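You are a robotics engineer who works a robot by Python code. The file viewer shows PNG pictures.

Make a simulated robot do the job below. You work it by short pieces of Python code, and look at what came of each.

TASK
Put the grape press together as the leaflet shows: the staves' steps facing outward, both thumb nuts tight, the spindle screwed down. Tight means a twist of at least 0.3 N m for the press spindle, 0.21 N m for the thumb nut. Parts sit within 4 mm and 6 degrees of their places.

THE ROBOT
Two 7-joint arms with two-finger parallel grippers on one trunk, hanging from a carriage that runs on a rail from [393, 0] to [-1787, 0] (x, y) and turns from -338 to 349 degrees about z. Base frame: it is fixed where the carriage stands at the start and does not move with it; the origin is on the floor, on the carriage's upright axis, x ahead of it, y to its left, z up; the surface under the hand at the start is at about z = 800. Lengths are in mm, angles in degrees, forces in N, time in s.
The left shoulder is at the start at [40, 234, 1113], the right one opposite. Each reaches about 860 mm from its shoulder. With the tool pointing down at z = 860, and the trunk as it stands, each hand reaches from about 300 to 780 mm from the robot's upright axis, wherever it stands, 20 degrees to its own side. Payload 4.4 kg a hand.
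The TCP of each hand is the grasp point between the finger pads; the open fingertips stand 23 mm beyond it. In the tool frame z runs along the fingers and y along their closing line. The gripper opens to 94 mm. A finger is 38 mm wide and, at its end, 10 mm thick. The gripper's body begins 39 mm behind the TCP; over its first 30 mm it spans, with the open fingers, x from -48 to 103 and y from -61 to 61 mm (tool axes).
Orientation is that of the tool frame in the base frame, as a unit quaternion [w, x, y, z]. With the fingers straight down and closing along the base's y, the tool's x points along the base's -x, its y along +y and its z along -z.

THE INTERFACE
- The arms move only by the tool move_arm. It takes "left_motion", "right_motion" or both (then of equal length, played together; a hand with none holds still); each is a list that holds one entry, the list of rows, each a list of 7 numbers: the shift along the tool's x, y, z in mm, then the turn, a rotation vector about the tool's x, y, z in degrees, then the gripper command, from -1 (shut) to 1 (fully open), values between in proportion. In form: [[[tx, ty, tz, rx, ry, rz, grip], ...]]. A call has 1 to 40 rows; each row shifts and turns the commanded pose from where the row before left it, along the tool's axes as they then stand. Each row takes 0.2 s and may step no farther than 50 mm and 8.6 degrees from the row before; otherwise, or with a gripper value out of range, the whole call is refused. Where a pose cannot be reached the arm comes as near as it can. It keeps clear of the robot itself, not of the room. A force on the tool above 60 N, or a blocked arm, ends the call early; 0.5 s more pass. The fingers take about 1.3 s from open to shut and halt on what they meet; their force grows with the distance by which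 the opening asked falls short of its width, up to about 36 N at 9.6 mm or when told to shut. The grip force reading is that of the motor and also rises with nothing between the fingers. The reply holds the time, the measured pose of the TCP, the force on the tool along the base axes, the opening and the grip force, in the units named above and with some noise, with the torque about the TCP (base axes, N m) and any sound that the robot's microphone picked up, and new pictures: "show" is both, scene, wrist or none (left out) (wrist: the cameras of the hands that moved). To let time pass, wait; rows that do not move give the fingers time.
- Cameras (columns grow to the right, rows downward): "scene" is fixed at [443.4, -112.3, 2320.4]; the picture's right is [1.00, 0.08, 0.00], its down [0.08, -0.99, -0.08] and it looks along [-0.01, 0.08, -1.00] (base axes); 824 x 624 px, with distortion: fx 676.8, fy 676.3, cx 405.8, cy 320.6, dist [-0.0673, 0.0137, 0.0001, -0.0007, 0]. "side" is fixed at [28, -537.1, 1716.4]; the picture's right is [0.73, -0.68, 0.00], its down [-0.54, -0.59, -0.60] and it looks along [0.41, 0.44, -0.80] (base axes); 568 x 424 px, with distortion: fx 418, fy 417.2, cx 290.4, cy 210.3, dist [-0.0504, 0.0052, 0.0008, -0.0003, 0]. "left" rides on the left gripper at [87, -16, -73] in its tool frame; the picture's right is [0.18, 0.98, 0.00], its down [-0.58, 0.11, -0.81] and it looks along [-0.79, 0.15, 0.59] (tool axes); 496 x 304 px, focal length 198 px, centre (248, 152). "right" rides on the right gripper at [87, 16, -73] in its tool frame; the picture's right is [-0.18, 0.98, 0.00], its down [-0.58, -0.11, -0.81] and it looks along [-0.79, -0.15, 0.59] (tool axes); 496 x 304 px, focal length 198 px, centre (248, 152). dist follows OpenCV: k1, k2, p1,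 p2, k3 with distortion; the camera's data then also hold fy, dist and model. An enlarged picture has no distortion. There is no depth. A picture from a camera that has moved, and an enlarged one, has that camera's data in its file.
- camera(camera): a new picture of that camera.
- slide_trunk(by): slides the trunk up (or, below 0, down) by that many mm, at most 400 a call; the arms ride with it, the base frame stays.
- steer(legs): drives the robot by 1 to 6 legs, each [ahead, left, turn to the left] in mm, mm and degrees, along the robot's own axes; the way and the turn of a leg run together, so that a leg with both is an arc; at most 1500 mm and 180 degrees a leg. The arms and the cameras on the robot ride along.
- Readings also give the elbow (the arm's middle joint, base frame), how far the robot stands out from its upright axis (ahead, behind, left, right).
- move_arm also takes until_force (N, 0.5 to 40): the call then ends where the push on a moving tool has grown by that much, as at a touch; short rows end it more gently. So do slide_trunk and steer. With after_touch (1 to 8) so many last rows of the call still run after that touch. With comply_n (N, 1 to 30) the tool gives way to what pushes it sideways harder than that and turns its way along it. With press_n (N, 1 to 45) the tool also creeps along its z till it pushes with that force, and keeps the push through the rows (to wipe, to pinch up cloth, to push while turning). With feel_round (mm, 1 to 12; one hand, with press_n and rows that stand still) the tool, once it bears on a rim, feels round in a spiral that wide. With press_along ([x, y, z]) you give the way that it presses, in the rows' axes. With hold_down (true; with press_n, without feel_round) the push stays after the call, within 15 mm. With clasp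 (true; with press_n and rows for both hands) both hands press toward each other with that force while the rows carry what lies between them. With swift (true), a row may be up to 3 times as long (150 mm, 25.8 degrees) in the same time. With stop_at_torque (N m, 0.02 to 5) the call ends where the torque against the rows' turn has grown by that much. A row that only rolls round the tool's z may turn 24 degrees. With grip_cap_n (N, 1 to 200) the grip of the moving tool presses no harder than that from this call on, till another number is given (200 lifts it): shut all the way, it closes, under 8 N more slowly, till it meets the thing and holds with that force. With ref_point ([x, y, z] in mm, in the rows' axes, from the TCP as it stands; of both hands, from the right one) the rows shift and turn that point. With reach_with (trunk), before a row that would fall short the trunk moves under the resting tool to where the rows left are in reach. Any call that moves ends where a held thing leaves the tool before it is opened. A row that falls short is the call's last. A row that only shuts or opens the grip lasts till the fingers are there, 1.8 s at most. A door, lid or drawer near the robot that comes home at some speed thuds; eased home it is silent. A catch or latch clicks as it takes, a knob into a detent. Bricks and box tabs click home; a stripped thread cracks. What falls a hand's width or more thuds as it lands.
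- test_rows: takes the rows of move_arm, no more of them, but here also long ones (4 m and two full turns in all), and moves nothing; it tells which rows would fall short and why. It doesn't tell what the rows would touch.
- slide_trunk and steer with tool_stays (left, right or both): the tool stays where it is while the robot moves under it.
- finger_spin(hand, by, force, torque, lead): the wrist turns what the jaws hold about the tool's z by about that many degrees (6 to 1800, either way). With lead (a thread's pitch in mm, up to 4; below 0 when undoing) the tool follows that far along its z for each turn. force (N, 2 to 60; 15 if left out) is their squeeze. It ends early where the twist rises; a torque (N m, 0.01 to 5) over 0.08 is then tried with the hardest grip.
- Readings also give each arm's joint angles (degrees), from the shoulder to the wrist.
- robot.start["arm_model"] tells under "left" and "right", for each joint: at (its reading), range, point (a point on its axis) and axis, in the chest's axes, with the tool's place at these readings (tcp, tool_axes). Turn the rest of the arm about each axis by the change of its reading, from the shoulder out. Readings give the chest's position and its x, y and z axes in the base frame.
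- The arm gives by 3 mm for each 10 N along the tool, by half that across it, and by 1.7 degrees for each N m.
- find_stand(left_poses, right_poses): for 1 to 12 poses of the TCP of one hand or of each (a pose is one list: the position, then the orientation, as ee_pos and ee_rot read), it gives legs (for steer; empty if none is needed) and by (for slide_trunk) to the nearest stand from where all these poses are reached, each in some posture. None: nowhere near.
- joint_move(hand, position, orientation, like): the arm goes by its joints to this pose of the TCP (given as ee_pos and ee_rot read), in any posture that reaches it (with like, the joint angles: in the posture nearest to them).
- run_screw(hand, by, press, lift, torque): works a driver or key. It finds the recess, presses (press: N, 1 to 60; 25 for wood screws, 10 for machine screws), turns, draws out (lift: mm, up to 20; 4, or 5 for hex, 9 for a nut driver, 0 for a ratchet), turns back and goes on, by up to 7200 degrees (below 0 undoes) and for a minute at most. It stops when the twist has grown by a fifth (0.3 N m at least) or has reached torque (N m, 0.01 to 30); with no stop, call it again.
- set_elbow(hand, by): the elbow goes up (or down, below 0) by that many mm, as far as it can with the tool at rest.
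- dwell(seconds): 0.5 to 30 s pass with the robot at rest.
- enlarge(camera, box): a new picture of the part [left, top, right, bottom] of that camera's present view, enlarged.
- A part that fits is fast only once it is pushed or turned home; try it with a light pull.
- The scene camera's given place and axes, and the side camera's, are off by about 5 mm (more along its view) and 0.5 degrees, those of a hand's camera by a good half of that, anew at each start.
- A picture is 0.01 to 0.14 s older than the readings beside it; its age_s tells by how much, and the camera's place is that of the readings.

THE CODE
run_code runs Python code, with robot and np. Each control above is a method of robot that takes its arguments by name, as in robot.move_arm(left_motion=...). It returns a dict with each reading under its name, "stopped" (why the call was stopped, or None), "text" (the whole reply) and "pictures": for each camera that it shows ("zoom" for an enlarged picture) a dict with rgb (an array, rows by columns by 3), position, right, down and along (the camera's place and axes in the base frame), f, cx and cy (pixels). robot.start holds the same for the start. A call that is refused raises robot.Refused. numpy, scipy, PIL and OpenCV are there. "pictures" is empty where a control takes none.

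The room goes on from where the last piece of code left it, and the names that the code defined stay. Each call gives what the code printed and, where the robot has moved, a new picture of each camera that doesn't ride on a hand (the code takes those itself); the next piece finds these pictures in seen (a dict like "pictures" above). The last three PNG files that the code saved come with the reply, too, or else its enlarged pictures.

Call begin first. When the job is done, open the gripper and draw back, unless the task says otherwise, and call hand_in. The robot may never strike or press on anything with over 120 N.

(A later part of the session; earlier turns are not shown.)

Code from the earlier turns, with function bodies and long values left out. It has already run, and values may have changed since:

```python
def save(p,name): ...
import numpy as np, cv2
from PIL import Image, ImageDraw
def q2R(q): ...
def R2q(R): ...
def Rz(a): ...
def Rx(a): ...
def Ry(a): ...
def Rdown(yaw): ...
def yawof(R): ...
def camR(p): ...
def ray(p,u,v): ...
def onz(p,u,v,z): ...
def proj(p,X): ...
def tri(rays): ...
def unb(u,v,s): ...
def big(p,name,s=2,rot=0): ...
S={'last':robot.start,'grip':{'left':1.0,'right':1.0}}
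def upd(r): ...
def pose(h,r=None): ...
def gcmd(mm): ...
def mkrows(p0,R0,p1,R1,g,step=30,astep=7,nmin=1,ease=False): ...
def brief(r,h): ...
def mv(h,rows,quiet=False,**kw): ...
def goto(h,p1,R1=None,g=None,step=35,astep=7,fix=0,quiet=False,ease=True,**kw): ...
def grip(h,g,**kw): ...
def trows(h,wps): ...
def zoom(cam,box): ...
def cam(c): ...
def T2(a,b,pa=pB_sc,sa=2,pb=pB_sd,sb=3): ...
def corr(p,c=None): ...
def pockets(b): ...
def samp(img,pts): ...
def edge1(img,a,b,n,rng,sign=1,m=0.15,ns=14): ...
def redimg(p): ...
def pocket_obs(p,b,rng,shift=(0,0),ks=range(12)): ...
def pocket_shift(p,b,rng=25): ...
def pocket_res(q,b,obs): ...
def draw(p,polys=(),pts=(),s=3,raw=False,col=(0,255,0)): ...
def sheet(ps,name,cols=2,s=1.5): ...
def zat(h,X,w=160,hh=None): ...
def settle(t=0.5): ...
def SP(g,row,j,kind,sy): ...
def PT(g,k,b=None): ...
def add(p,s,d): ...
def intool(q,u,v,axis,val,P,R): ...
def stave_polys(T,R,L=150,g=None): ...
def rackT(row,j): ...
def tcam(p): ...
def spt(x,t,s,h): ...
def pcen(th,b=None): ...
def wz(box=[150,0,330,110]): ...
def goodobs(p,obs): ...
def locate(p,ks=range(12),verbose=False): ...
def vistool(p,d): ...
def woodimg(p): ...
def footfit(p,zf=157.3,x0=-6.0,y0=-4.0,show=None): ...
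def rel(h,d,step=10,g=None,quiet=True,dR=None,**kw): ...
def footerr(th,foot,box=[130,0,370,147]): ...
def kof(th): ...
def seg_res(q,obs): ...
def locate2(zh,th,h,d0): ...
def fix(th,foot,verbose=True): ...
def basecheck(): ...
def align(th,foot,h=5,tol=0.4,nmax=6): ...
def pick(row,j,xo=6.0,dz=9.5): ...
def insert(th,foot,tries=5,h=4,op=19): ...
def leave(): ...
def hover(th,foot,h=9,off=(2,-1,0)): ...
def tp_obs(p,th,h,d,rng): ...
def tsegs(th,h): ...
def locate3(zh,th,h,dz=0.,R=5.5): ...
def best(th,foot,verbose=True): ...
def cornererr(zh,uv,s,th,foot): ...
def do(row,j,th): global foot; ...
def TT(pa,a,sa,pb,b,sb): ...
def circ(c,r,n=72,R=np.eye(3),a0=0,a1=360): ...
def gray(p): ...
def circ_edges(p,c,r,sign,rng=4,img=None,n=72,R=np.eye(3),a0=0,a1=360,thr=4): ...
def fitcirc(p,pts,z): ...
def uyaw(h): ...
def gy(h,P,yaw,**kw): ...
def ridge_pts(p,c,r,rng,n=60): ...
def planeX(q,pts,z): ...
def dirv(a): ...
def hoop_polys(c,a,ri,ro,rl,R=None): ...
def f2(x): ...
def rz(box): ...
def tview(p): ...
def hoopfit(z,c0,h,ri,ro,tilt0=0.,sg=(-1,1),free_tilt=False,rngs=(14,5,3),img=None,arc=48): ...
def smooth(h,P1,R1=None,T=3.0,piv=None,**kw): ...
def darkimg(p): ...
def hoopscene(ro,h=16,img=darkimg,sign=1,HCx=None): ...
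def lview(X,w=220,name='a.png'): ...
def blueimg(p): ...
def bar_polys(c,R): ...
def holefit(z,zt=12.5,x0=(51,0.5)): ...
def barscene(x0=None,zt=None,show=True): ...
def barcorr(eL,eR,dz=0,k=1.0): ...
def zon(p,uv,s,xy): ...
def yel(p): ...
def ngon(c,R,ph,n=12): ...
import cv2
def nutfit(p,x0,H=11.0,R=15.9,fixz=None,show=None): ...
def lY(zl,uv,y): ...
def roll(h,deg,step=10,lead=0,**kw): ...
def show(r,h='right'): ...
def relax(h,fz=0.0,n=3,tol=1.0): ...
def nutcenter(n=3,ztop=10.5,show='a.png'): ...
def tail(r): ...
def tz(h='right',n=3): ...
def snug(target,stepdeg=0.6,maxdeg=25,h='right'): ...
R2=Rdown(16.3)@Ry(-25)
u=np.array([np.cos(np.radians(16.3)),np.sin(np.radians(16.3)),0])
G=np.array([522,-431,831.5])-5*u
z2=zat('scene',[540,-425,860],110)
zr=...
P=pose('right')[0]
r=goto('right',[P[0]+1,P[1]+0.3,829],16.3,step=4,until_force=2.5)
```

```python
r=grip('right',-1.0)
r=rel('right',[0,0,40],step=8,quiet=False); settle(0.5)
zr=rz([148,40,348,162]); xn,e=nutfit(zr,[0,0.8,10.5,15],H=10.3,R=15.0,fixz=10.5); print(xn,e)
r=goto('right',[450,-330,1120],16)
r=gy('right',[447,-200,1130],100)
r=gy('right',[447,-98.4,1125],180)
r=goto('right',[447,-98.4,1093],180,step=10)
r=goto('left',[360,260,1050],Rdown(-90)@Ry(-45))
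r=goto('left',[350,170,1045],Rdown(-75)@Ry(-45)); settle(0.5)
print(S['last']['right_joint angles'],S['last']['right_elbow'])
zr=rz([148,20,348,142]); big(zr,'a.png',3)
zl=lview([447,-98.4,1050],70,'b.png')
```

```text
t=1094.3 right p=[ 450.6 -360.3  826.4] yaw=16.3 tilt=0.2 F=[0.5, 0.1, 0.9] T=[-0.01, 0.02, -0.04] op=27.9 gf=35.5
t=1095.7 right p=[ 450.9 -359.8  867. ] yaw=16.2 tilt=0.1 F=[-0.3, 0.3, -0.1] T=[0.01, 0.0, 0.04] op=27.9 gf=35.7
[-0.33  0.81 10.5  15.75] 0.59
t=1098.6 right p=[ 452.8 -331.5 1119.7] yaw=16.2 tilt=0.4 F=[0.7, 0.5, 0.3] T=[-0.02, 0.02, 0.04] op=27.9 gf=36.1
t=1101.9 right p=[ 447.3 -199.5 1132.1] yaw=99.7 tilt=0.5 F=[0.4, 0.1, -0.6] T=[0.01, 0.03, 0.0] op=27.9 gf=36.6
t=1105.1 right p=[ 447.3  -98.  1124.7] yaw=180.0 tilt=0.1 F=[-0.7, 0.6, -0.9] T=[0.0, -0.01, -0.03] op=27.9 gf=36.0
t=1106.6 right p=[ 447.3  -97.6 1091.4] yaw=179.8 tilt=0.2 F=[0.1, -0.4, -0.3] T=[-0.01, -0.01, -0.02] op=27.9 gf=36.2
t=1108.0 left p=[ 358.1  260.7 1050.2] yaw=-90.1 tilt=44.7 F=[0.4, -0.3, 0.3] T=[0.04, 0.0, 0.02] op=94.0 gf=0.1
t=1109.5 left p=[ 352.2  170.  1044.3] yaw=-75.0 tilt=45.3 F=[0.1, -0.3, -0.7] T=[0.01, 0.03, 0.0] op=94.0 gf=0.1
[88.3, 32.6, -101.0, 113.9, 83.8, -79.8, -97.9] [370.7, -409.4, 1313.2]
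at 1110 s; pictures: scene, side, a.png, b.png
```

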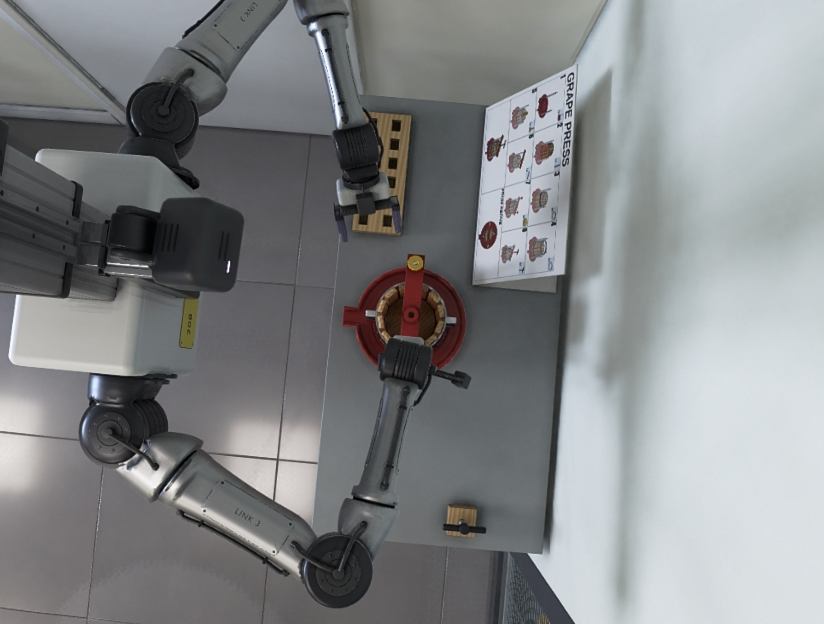

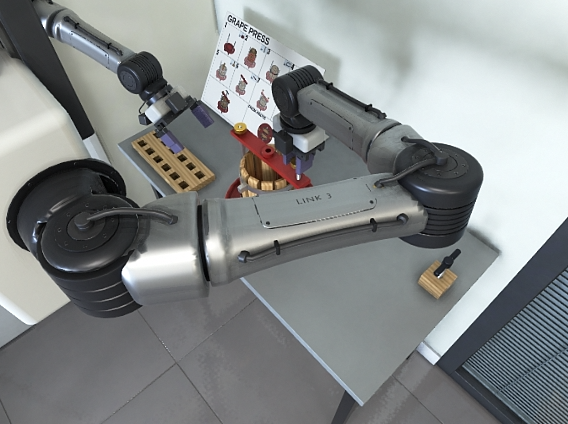

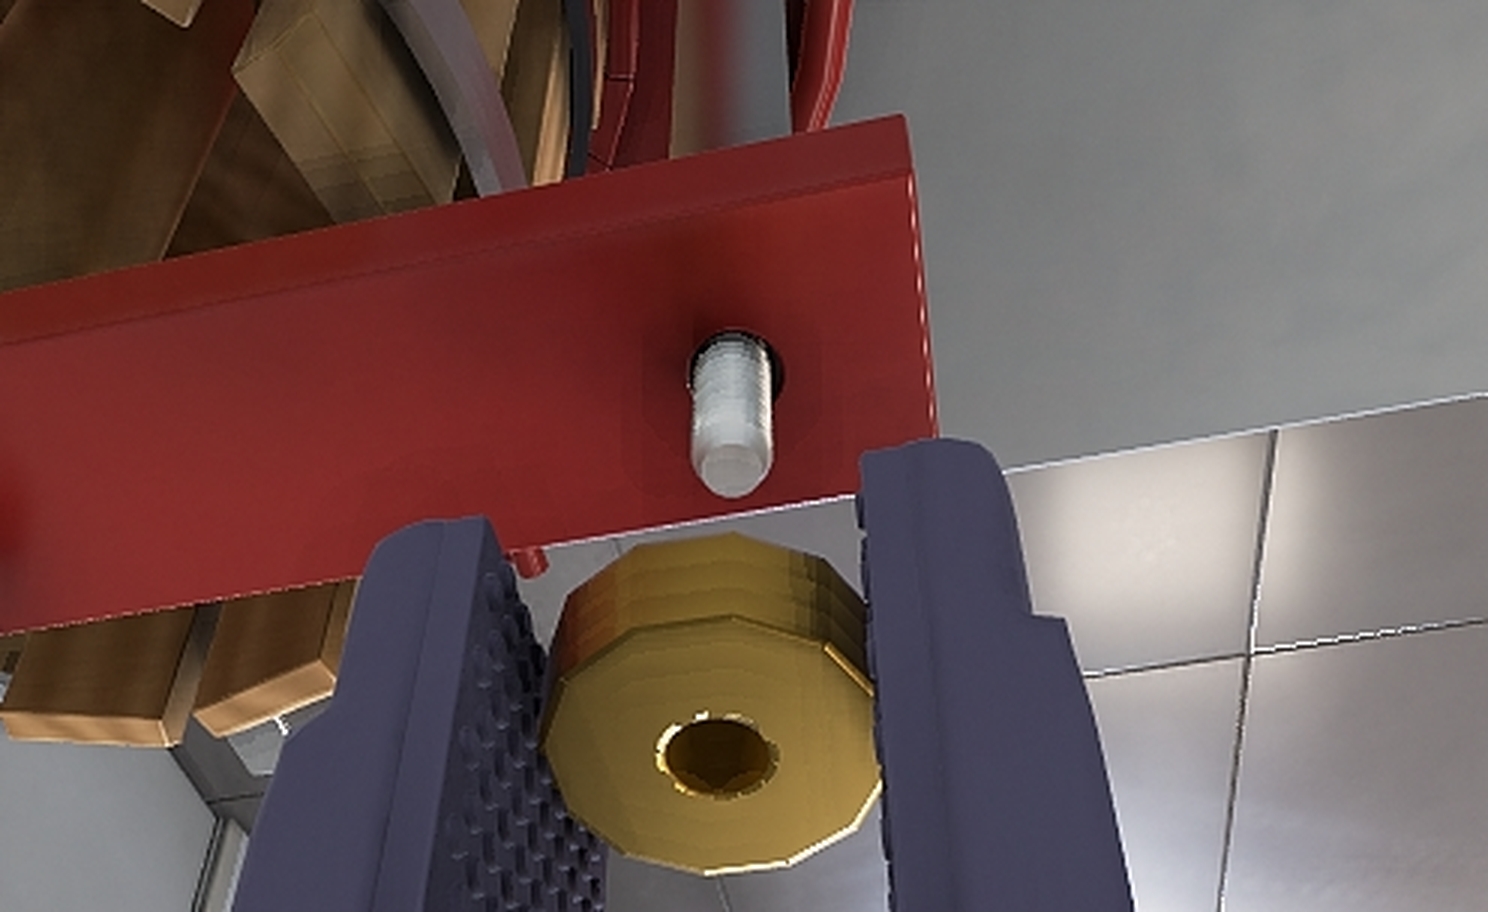

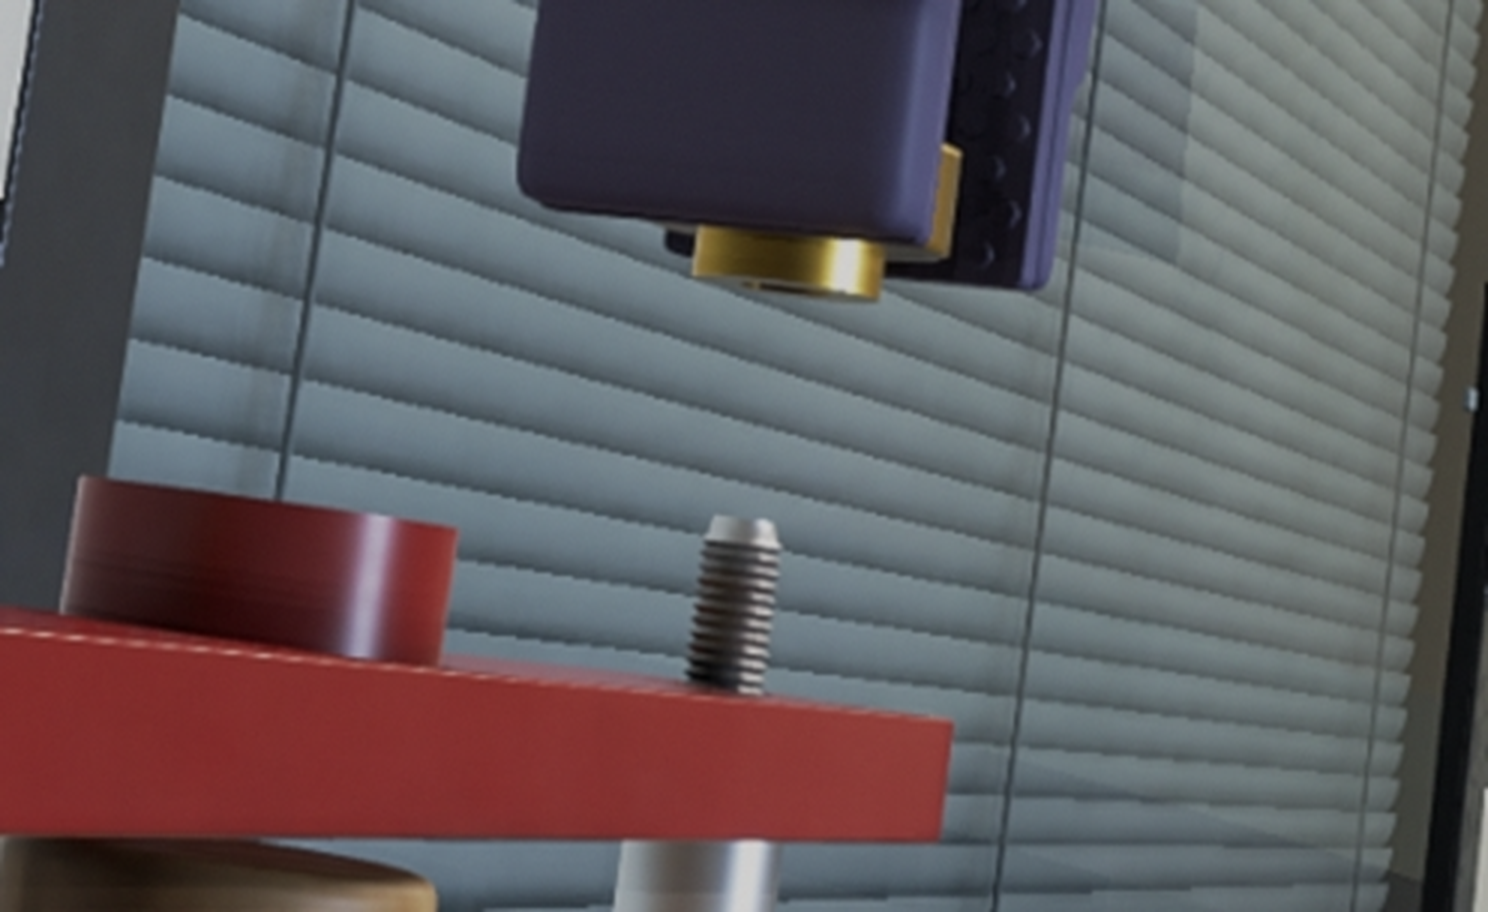

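```python
T_=lY(zl,(744,517),-98.4); N0=lY(zl,(786,287),-98.4); gap=(N0-T_)[2]
q=tview(zr); zz=25.5+gap; s=onz(q,*unb(732,470,3),zz); cb=onz(q,*unb(911,171,3),zz+15.4); print(gap,s,cb)
sy=s[1]-0.8
N=lY(zl,(786,287),-98.4+sy); d=N-T_; print(d, 'right-cam dx',-(s[0]+0.3))
dx=0.6*(-d[0])+0.4*(s[0]+0.3)
r=rel('right',[dx,-sy,0]); r=rel('right',[0,0,-(gap-2.3)],step=3,until_force=3,quiet=False); settle(0.5)
zr=rz([148,20,348,142]); big(zr,'a.png',3); SC=s-cb
zl=lview([447,-98.4,1042],50,'b.png')
```

```text
22.236256885383682 [ 1.38  2.17 47.74] [18.71 22.3  63.14]
[-1.76  1.37 22.11] right-cam dx -1.6794324655077333
t=1112.3 right p=[ 447.5  -99.6 1072.5] yaw=179.8 tilt=0.2 F=[0.5, 0.1, 0.5] T=[0.01, 0.01, 0.04] op=27.9 gf=35.8
at 1113 s; pictures: scene, side, a.png, b.png
```

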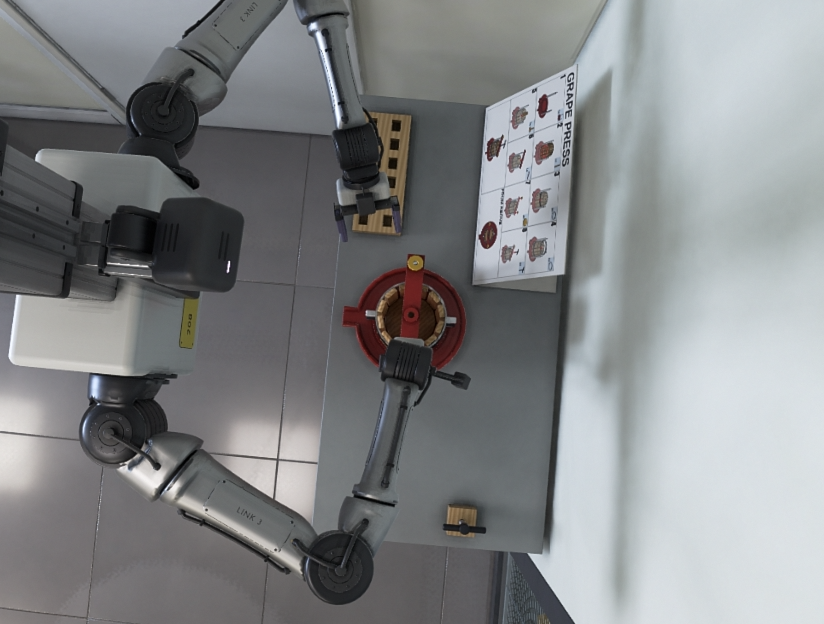

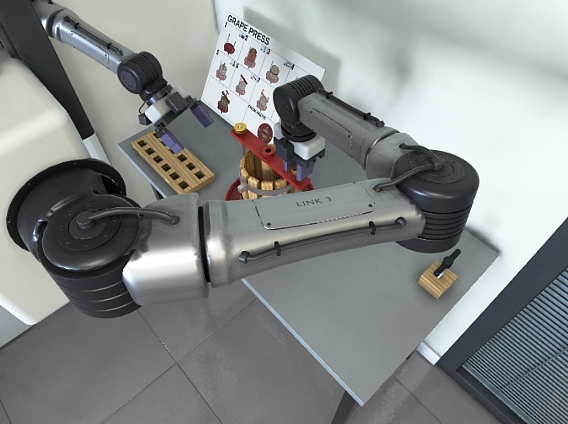

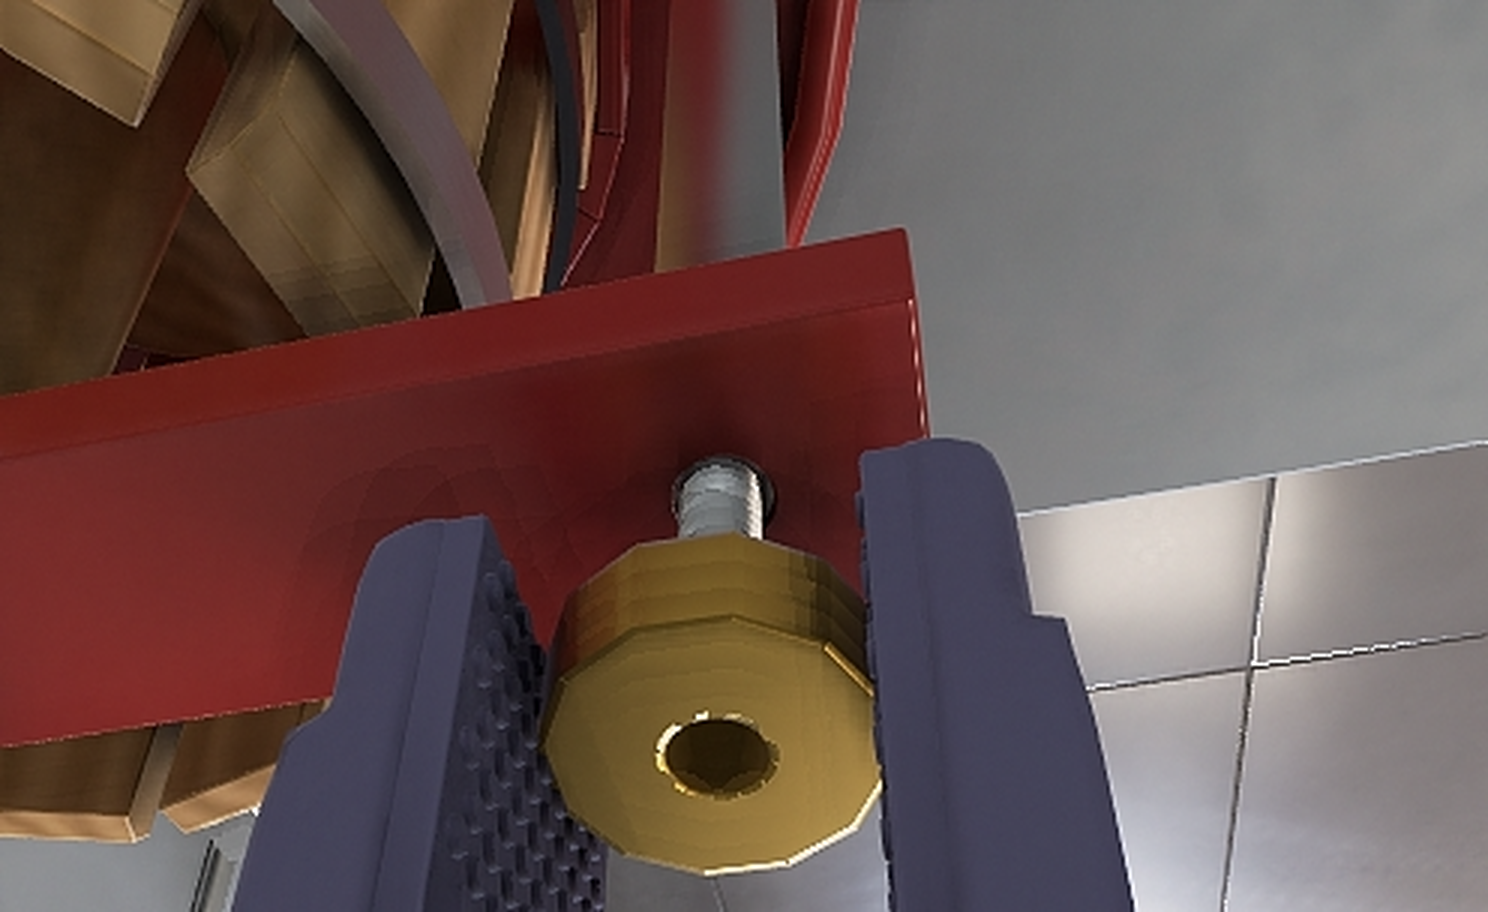

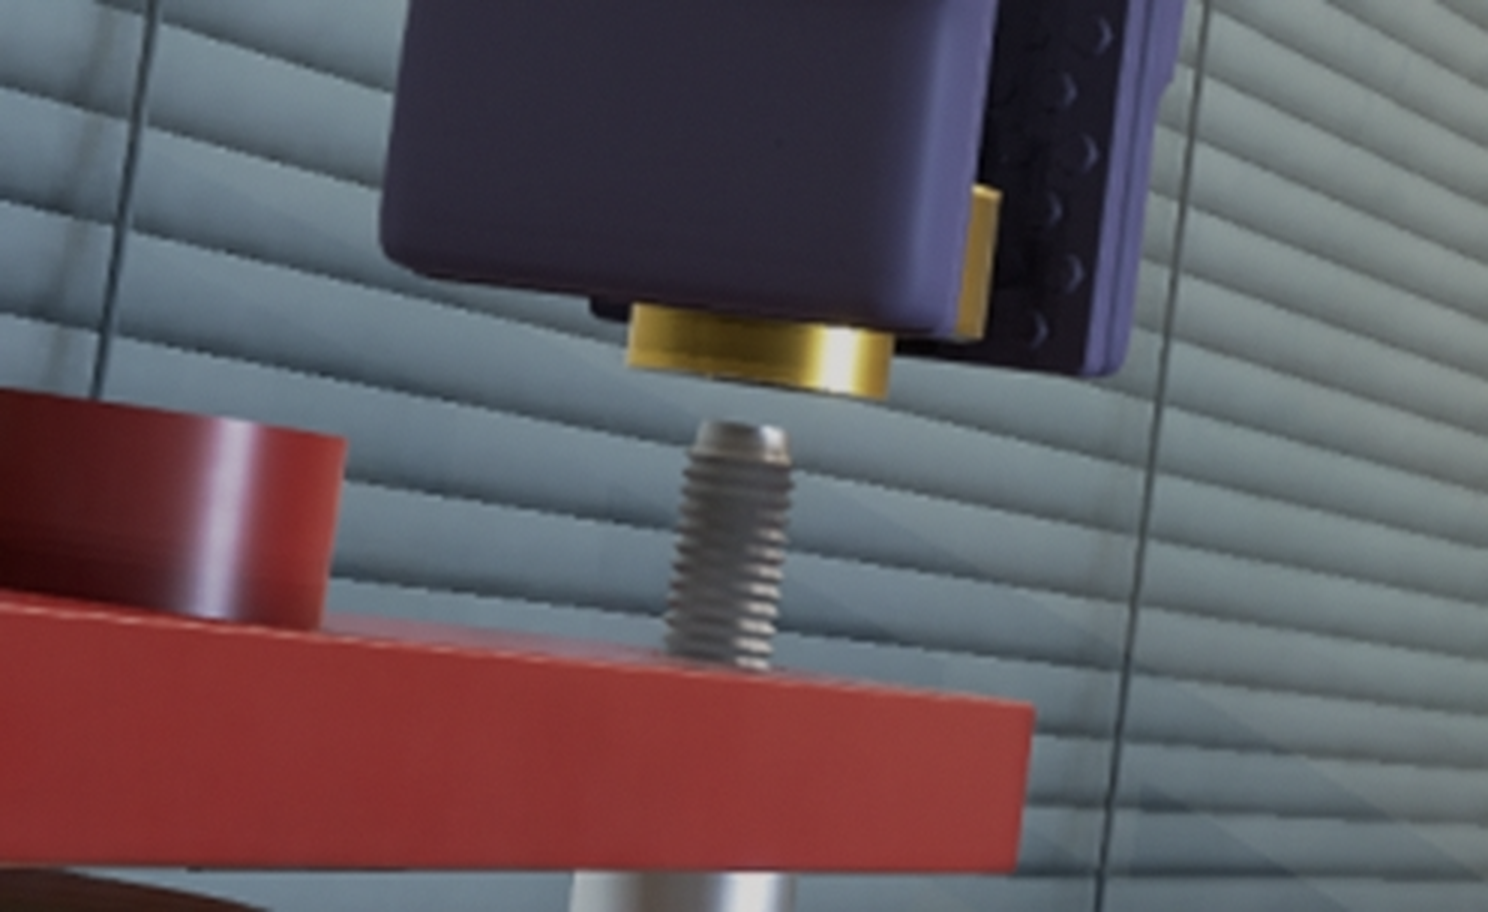

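```python
T_=lY(zl,(744,424),-98.4); N0=lY(zl,(756,382),-98.4); gap=(N0-T_)[2]
q=tview(zr); s=onz(q,*unb(912,298,3),25.5+gap+15.4)+SC; sy=s[1]-0.8; d=lY(zl,(756,382),-98.4+sy)-T_; print(gap,s,d)
r=rel('right',[0.5*(-d[0])+0.5*(s[0]+0.3),-sy,0])
r=rel('right',[0,0,-7],step=0.7,until_force=2.5,quiet=False); z0=pose('right')[0][2]
r=mv('right',[[0,0,0,0,0,0,-1]]*12,press_n=4); show(r)
zl=lview([447,-98.4,1042],50,'b.png')
```

```text
2.9461430508699777 [ 0.12  0.78 28.45] [-0.47 -0.02  2.95]
t=1115.4 right p=[ 447.9 -100.9 1065.2] yaw=179.8 tilt=0.2 F=[-0.2, 0.0, -0.9] T=[-0.01, 0.02, -0.02] op=26.7 gf=36.0
t=1118.0 right p=[ 447.4  -99.9 1057.9] yaw=179.8 tilt=0.2 F=[-0.9, 0.2, 2.4] T=[0.04, -0.02, -0.05] op=26.7 gf=36.6
   F [-0.77, -0.22, 2.01] j7 -98.4 []
at 1118 s; pictures: scene, side, b.png
```

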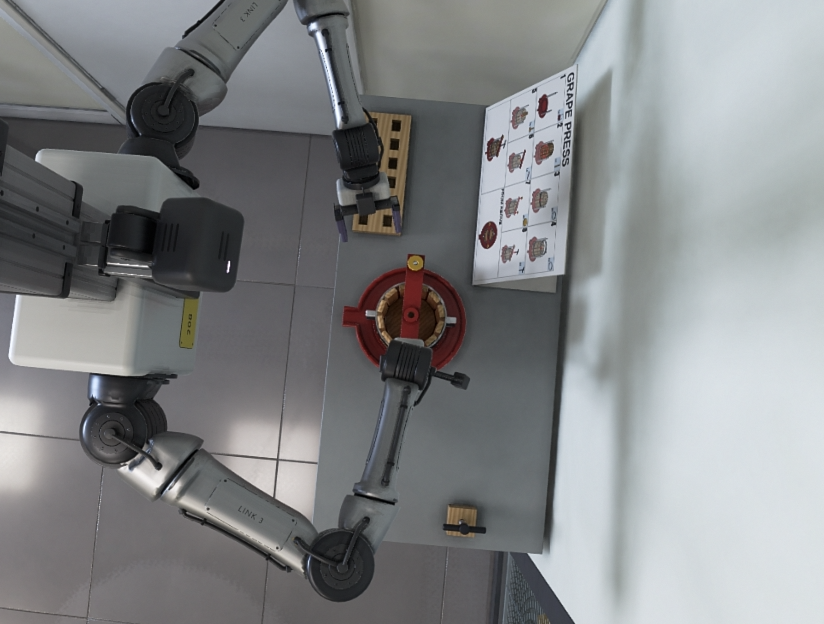

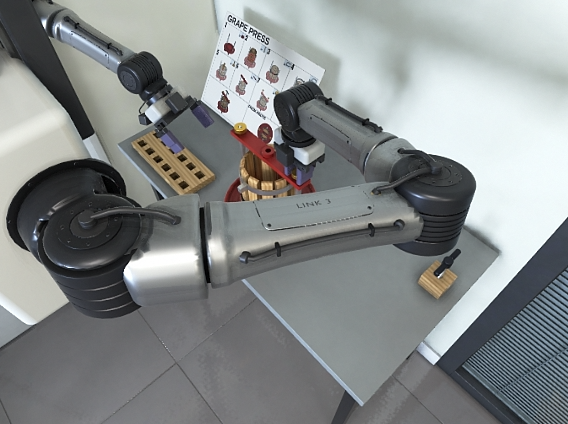

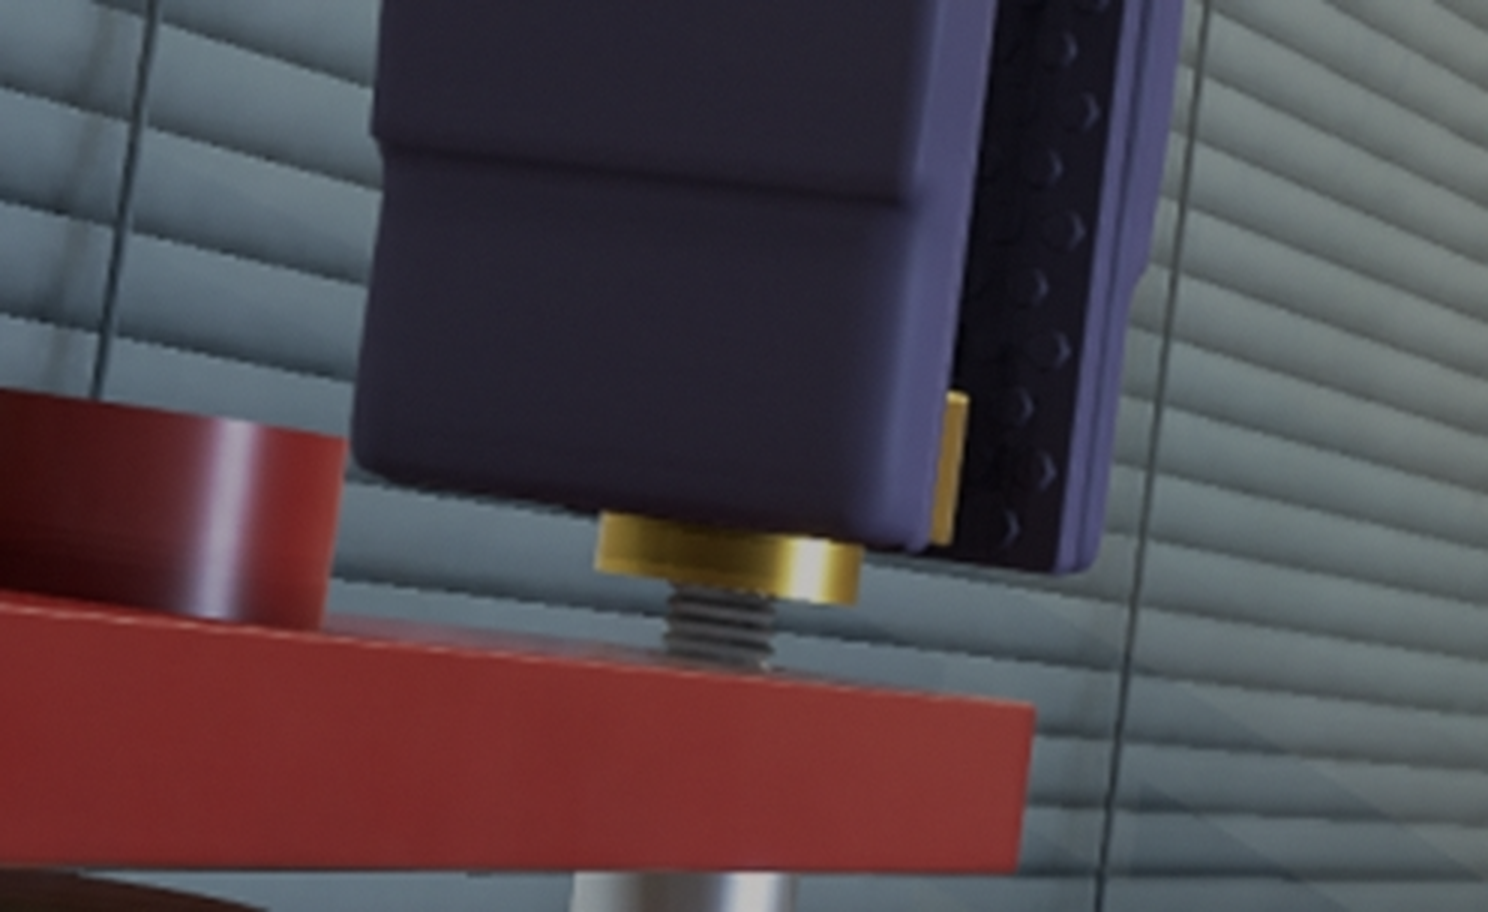

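```python
r=roll('right',210,step=10,press_n=4,stop_at_torque=0.2); show(r)
relax('right',0.5,n=2)
zl=lview([447,-98.4,1042],50,'b.png')
r=grip('right',gcmd(42))
r=roll('right',-120,step=15); settle(0.5)
x=nutcenter(); print(S['last']['right_elbow'])
zl=lview([447,-98.4,1042],50,'c.png')
```

```text
t=1122.7 right p=[ 448.2 -100.3 1058.2] yaw=-29.8 tilt=0.2 F=[-1.5, -1.2, 2.8] T=[0.01, -0.21, 0.02] op=26.7 gf=36.1
   F [-1.5, -1.2, 2.8] j7 107.4 []
relax [448.2, -100.3, 1058.2] [-0.08, -0.14, -0.15] [0.03, -0.02, 0.01]
t=1125.5 right p=[ 448.2 -100.3 1058.2] yaw=-29.9 tilt=0.2 F=[-0.7, 0.0, 0.4] T=[0.0, 0.0, 0.01] op=42.1 gf=0.0
t=1127.6 right p=[ 448.3  -99.3 1056.3] yaw=90.3 tilt=0.5 F=[-0.2, -0.3, -0.2] T=[0.01, 0.0, 0.03] op=42.1 gf=0.1
nut in tool [ 48.33  14.71 -37.77  88.99] 27.17
Traceback (most recent call last):
  File "code109", line 6, in <module>
    x=nutcenter(); print(S['last']['right_elbow'])
  File "code94", line 8, in nutcenter
    mv('right',[[*map(float,d),0,0,0,S['grip']['right']]],quiet=True); settle(0.5)
    ~~^^^^^^^^^^^^^^^^^^^^^^^^^^^^^^^^^^^^^^^^^^^^^^^^^^^^^^^^^^^^^^^
Refused: row 1 steps farther than a row can; nothing moved
at 1128 s; pictures: scene, side, b.png, a.png
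```

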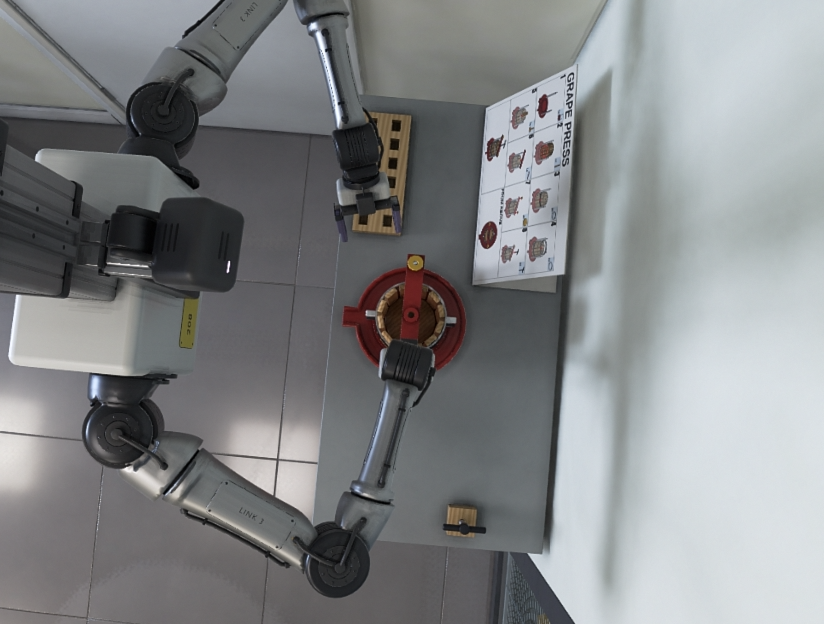

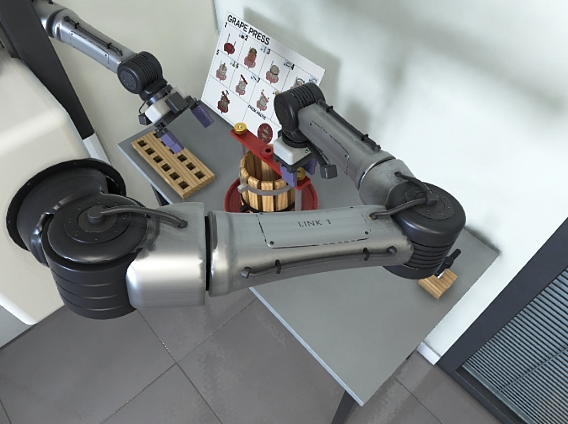

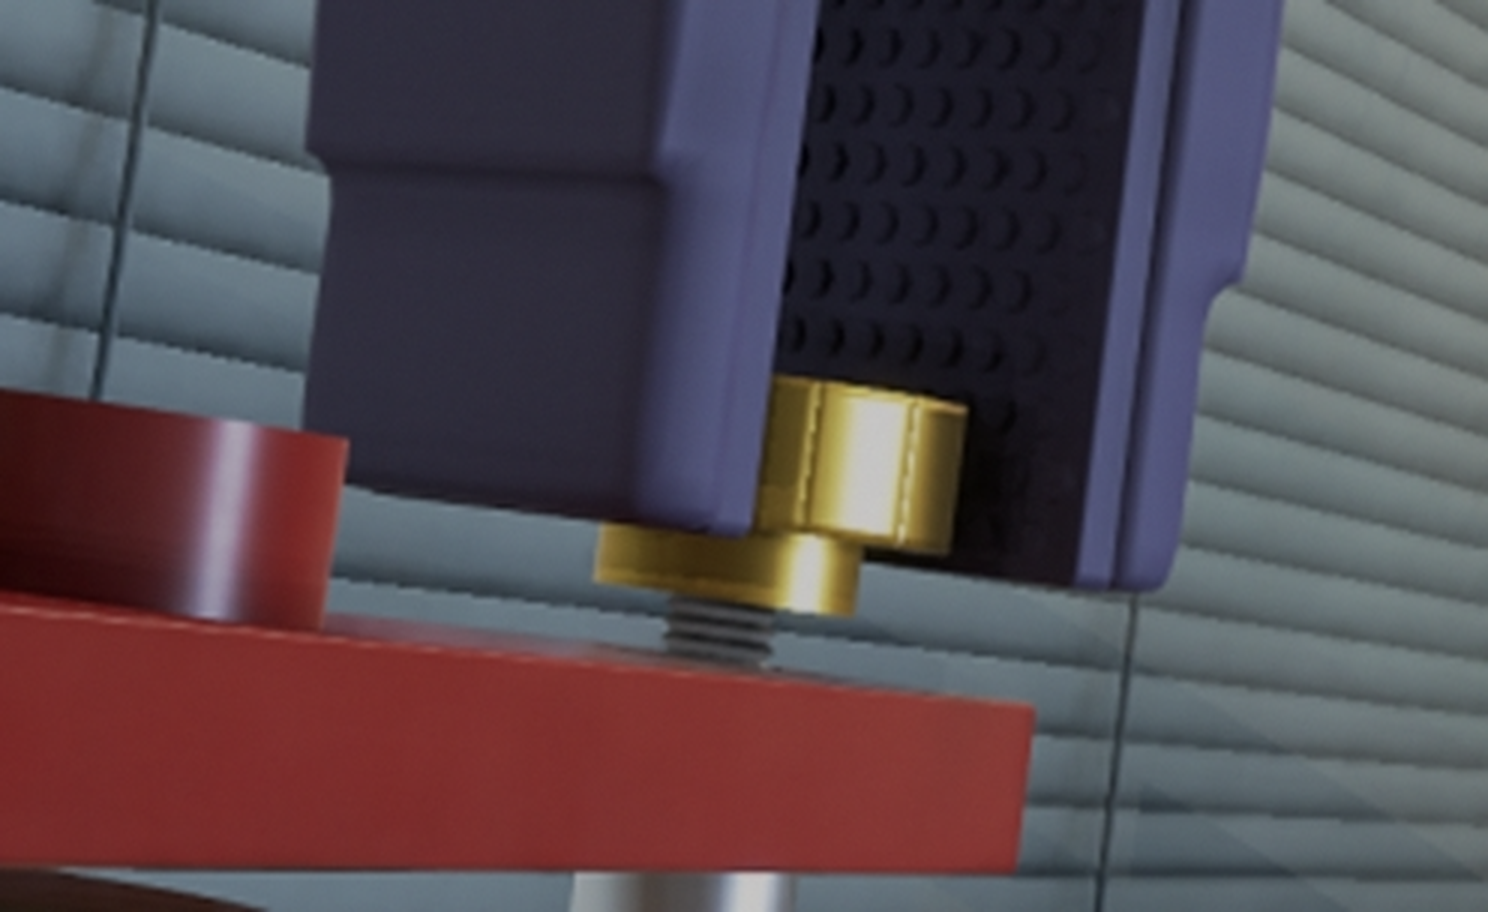

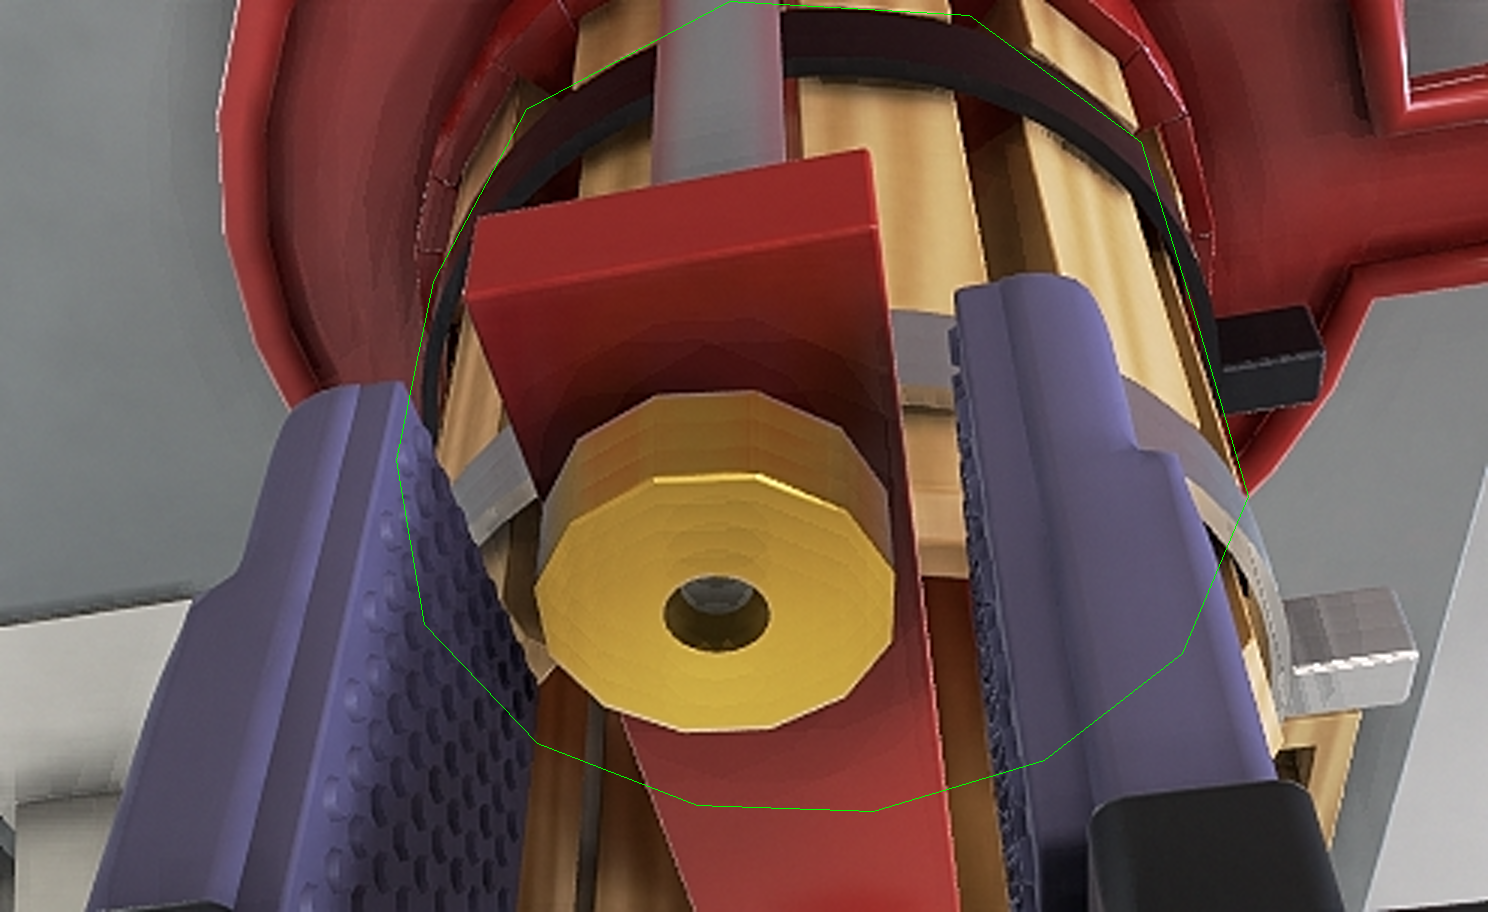

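```python
def nutfit2(p,x0,show=None,H=10.3,R=15.0):
    q=tview(p); a=cv2.GaussianBlur(p['rgb'].astype(np.float32),(0,0),0.7)
    from scipy.ndimage import map_coordinates
    def hull(x): return cv2.convexHull(np.array(proj(q,np.r_[ngon([x[0],x[1],x[2]],R,x[3])[:-1],ngon([x[0],x[1],x[2]+H],R,x[3])[:-1]]),np.float32))[:,0,:]
    def score(x):
        h=hull(x); A=h; Bq=np.roll(h,-1,0); t=np.linspace(0.1,0.9,7)[:,None,None]; P=A+(Bq-A)*t
        n=np.c_[(Bq-A)[:,1],-(Bq-A)[:,0]]; L=np.linalg.norm(n,axis=1); n=n/L[:,None]
        f=lambda Q: np.stack([map_coordinates(a[...,c],[Q[...,1],Q[...,0]],order=1,mode='nearest') for c in range(3)],-1)
        d=np.linalg.norm(f(P+1.2*n)-f(P-1.2*n),axis=-1); return -float((np.sqrt(d)*L[None]).sum()/L.sum()/7)
    from scipy.optimize import minimize
    C=[(score([x0[0]+dx,x0[1]+dy,x0[2],ph]),[x0[0]+dx,x0[1]+dy,x0[2],ph]) for dx in np.arange(-3,3.1,0.5) for dy in np.arange(-2.5,2.6,0.5) for ph in (0,7.5,15,22.5)]
    C.sort(key=lambda c:c[0]); best=min((minimize(score,c[1],method='Nelder-Mead',options=dict(initial_simplex=np.r_[[c[1]],np.array(c[1])+np.diag([.4,.4,.6,3])],xatol=0.02,fatol=1e-3)) for c in C[:4]),key=lambda s:s.fun); x=best.x; x[3]%=30
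    if show:
        im=cv2.resize(p['rgb'],None,fx=3,fy=3,interpolation=cv2.INTER_CUBIC); cv2.polylines(im,[((hull(x)+0.5)*3-0.5).round().astype(np.int32)],True,(0,255,0),1); Image.fromarray(im).save(show)
    return x,round(best.fun,2)
def nutcenter(n=3,ztop=10.5,show='a.png'):
    for i in range(n):
        zr=rz([148,40,348,162]); x,e=nutfit2(zr,[0,0.8,ztop,15],show=show); print('nut in tool',x,e)
        d=np.array([x[0]+0.2,x[1]-0.8,x[2]-ztop])
        if np.abs(d).max()>3.5: print('doubtful fit'); break
        if i==n-1 or (np.abs(d[:2]).max()<0.55 and abs(d[2])<1.0): break
        mv('right',[[*map(float,d*0.8),0,0,0,S['grip']['right']]],quiet=True); settle(0.5)
    return x
x=nutcenter(1)
```

```text
nut in tool [-0.01  0.64  9.45 23.12] -10.93
at 1128 s; pictures: a.png
```

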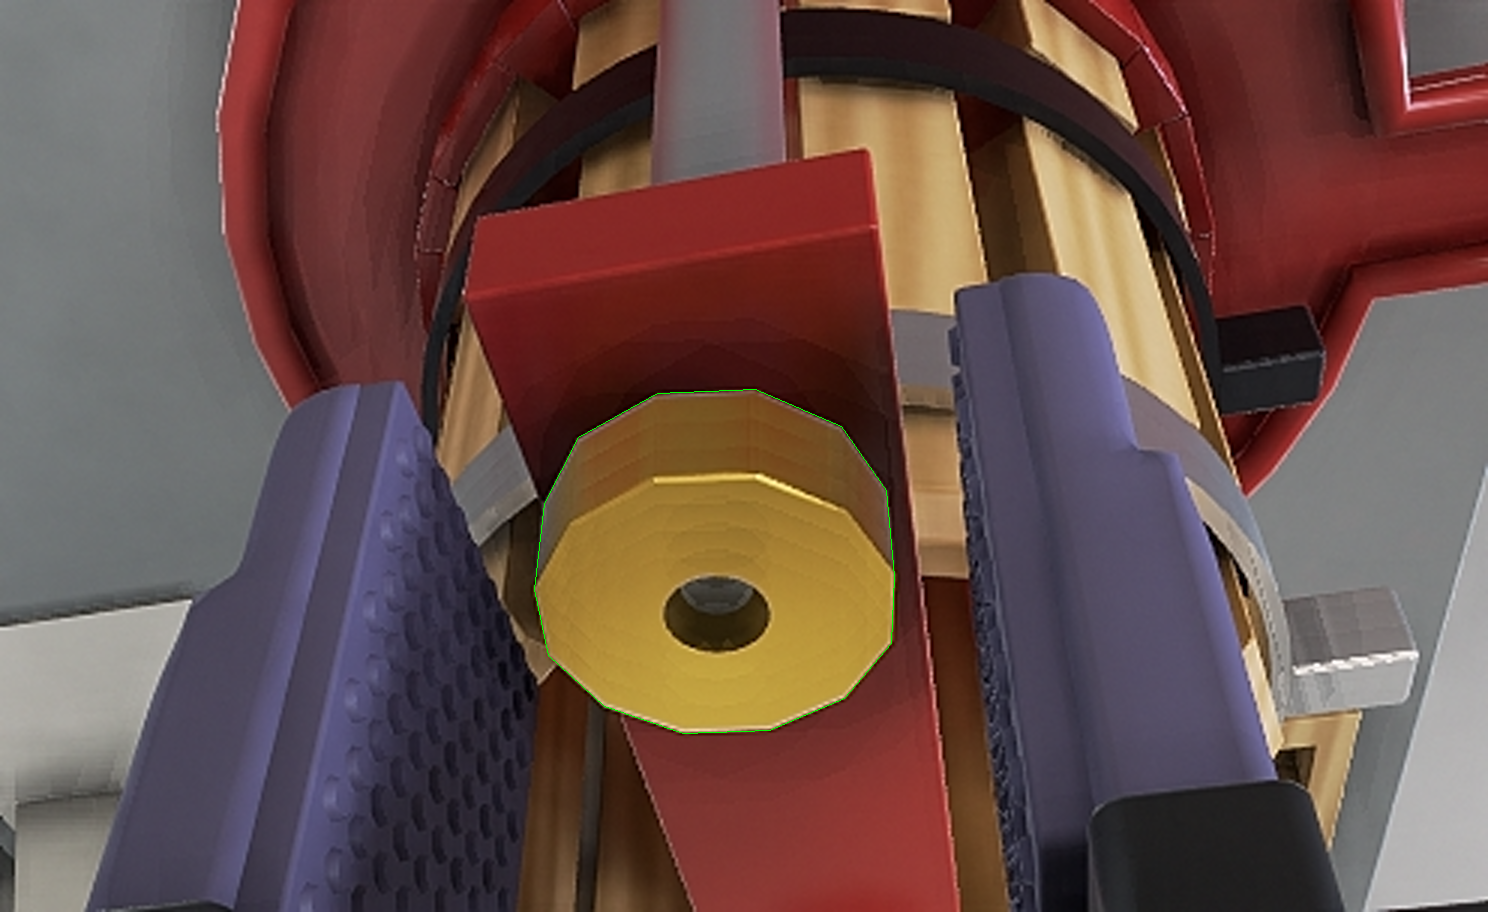

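```python
mv('right',[[0,0,-1.0,0,0,0,S['grip']['right']]],quiet=True)
r=upd(robot.finger_spin(hand='right',by=720,force=15,lead=1.25,torque=0.33)); tail(r); S['grip']['right']=gcmd(r['right_opening'])
zl=lview([447,-98.4,1042],50,'c.png')
if not r['stopped']:
    x=nutcenter(2)
    if r['right_elbow'][2]<1200: r=upd(robot.set_elbow(hand='right',by=80)); x=nutcenter(2)
    r=upd(robot.finger_spin(hand='right',by=840,force=15,lead=1.25,torque=0.33)); tail(r); S['grip']['right']=gcmd(r['right_opening'])
    zl=lview([447,-98.4,1042],50,'b.png'); x=nutcenter(1)
```

```text
['t: 1178.1', 'right_ee_pos: [446.7, -100.4, 1055.2]', 'right_ee_rot: [-0.003, -0.706, 0.708, 0.003]', 'right_force: [0.3, -0.4, 0.0]', 'right_mean force: [-0.01, -0.11, -0.11]', 'right_wrist_torque: [0.01, 0.04, 0.05]', 'right_opening: 44.6', 'right_finger_force: 0.2', 'right_joint angles: [63.2, 32.0, -76.2, 111.8, 69.1, -97.2, -14.0]', 'right_elbow: [340.6, -407.3, 1186.5]', 'fingers rolled: 720.0', 'strokes: 6']
nut in tool [ 0.21  0.69 10.1  24.13] -11.29
nut in tool [ 0.2   0.91 10.75 24.31] -11.71
['t: 1228.8', 'right_ee_pos: [448.3, -99.5, 1053.8]', 'right_ee_rot: [-0.004, -0.296, 0.955, 0.004]', 'right_force: [-1.0, -0.4, -0.4]', 'right_mean force: [-0.09, -0.18, -0.23]', 'right_wrist_torque: [-0.01, -0.04, -0.01]', 'right_opening: 44.6', 'right_finger_force: 0.0', 'right_joint angles: [59.8, 31.3, -72.2, 111.7, 67.0, -99.8, 39.9]', 'right_elbow: [334.9, -402.4, 1170.8]', 'fingers rolled: 587.0', 'strokes: 6', 'stopped: the twist at the wrist rose to the torque asked for']
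nut in tool [ 0.49  0.7  10.22 23.29] -9.54
at 1229 s; pictures: scene, side, c.png, b.png, a.png
```

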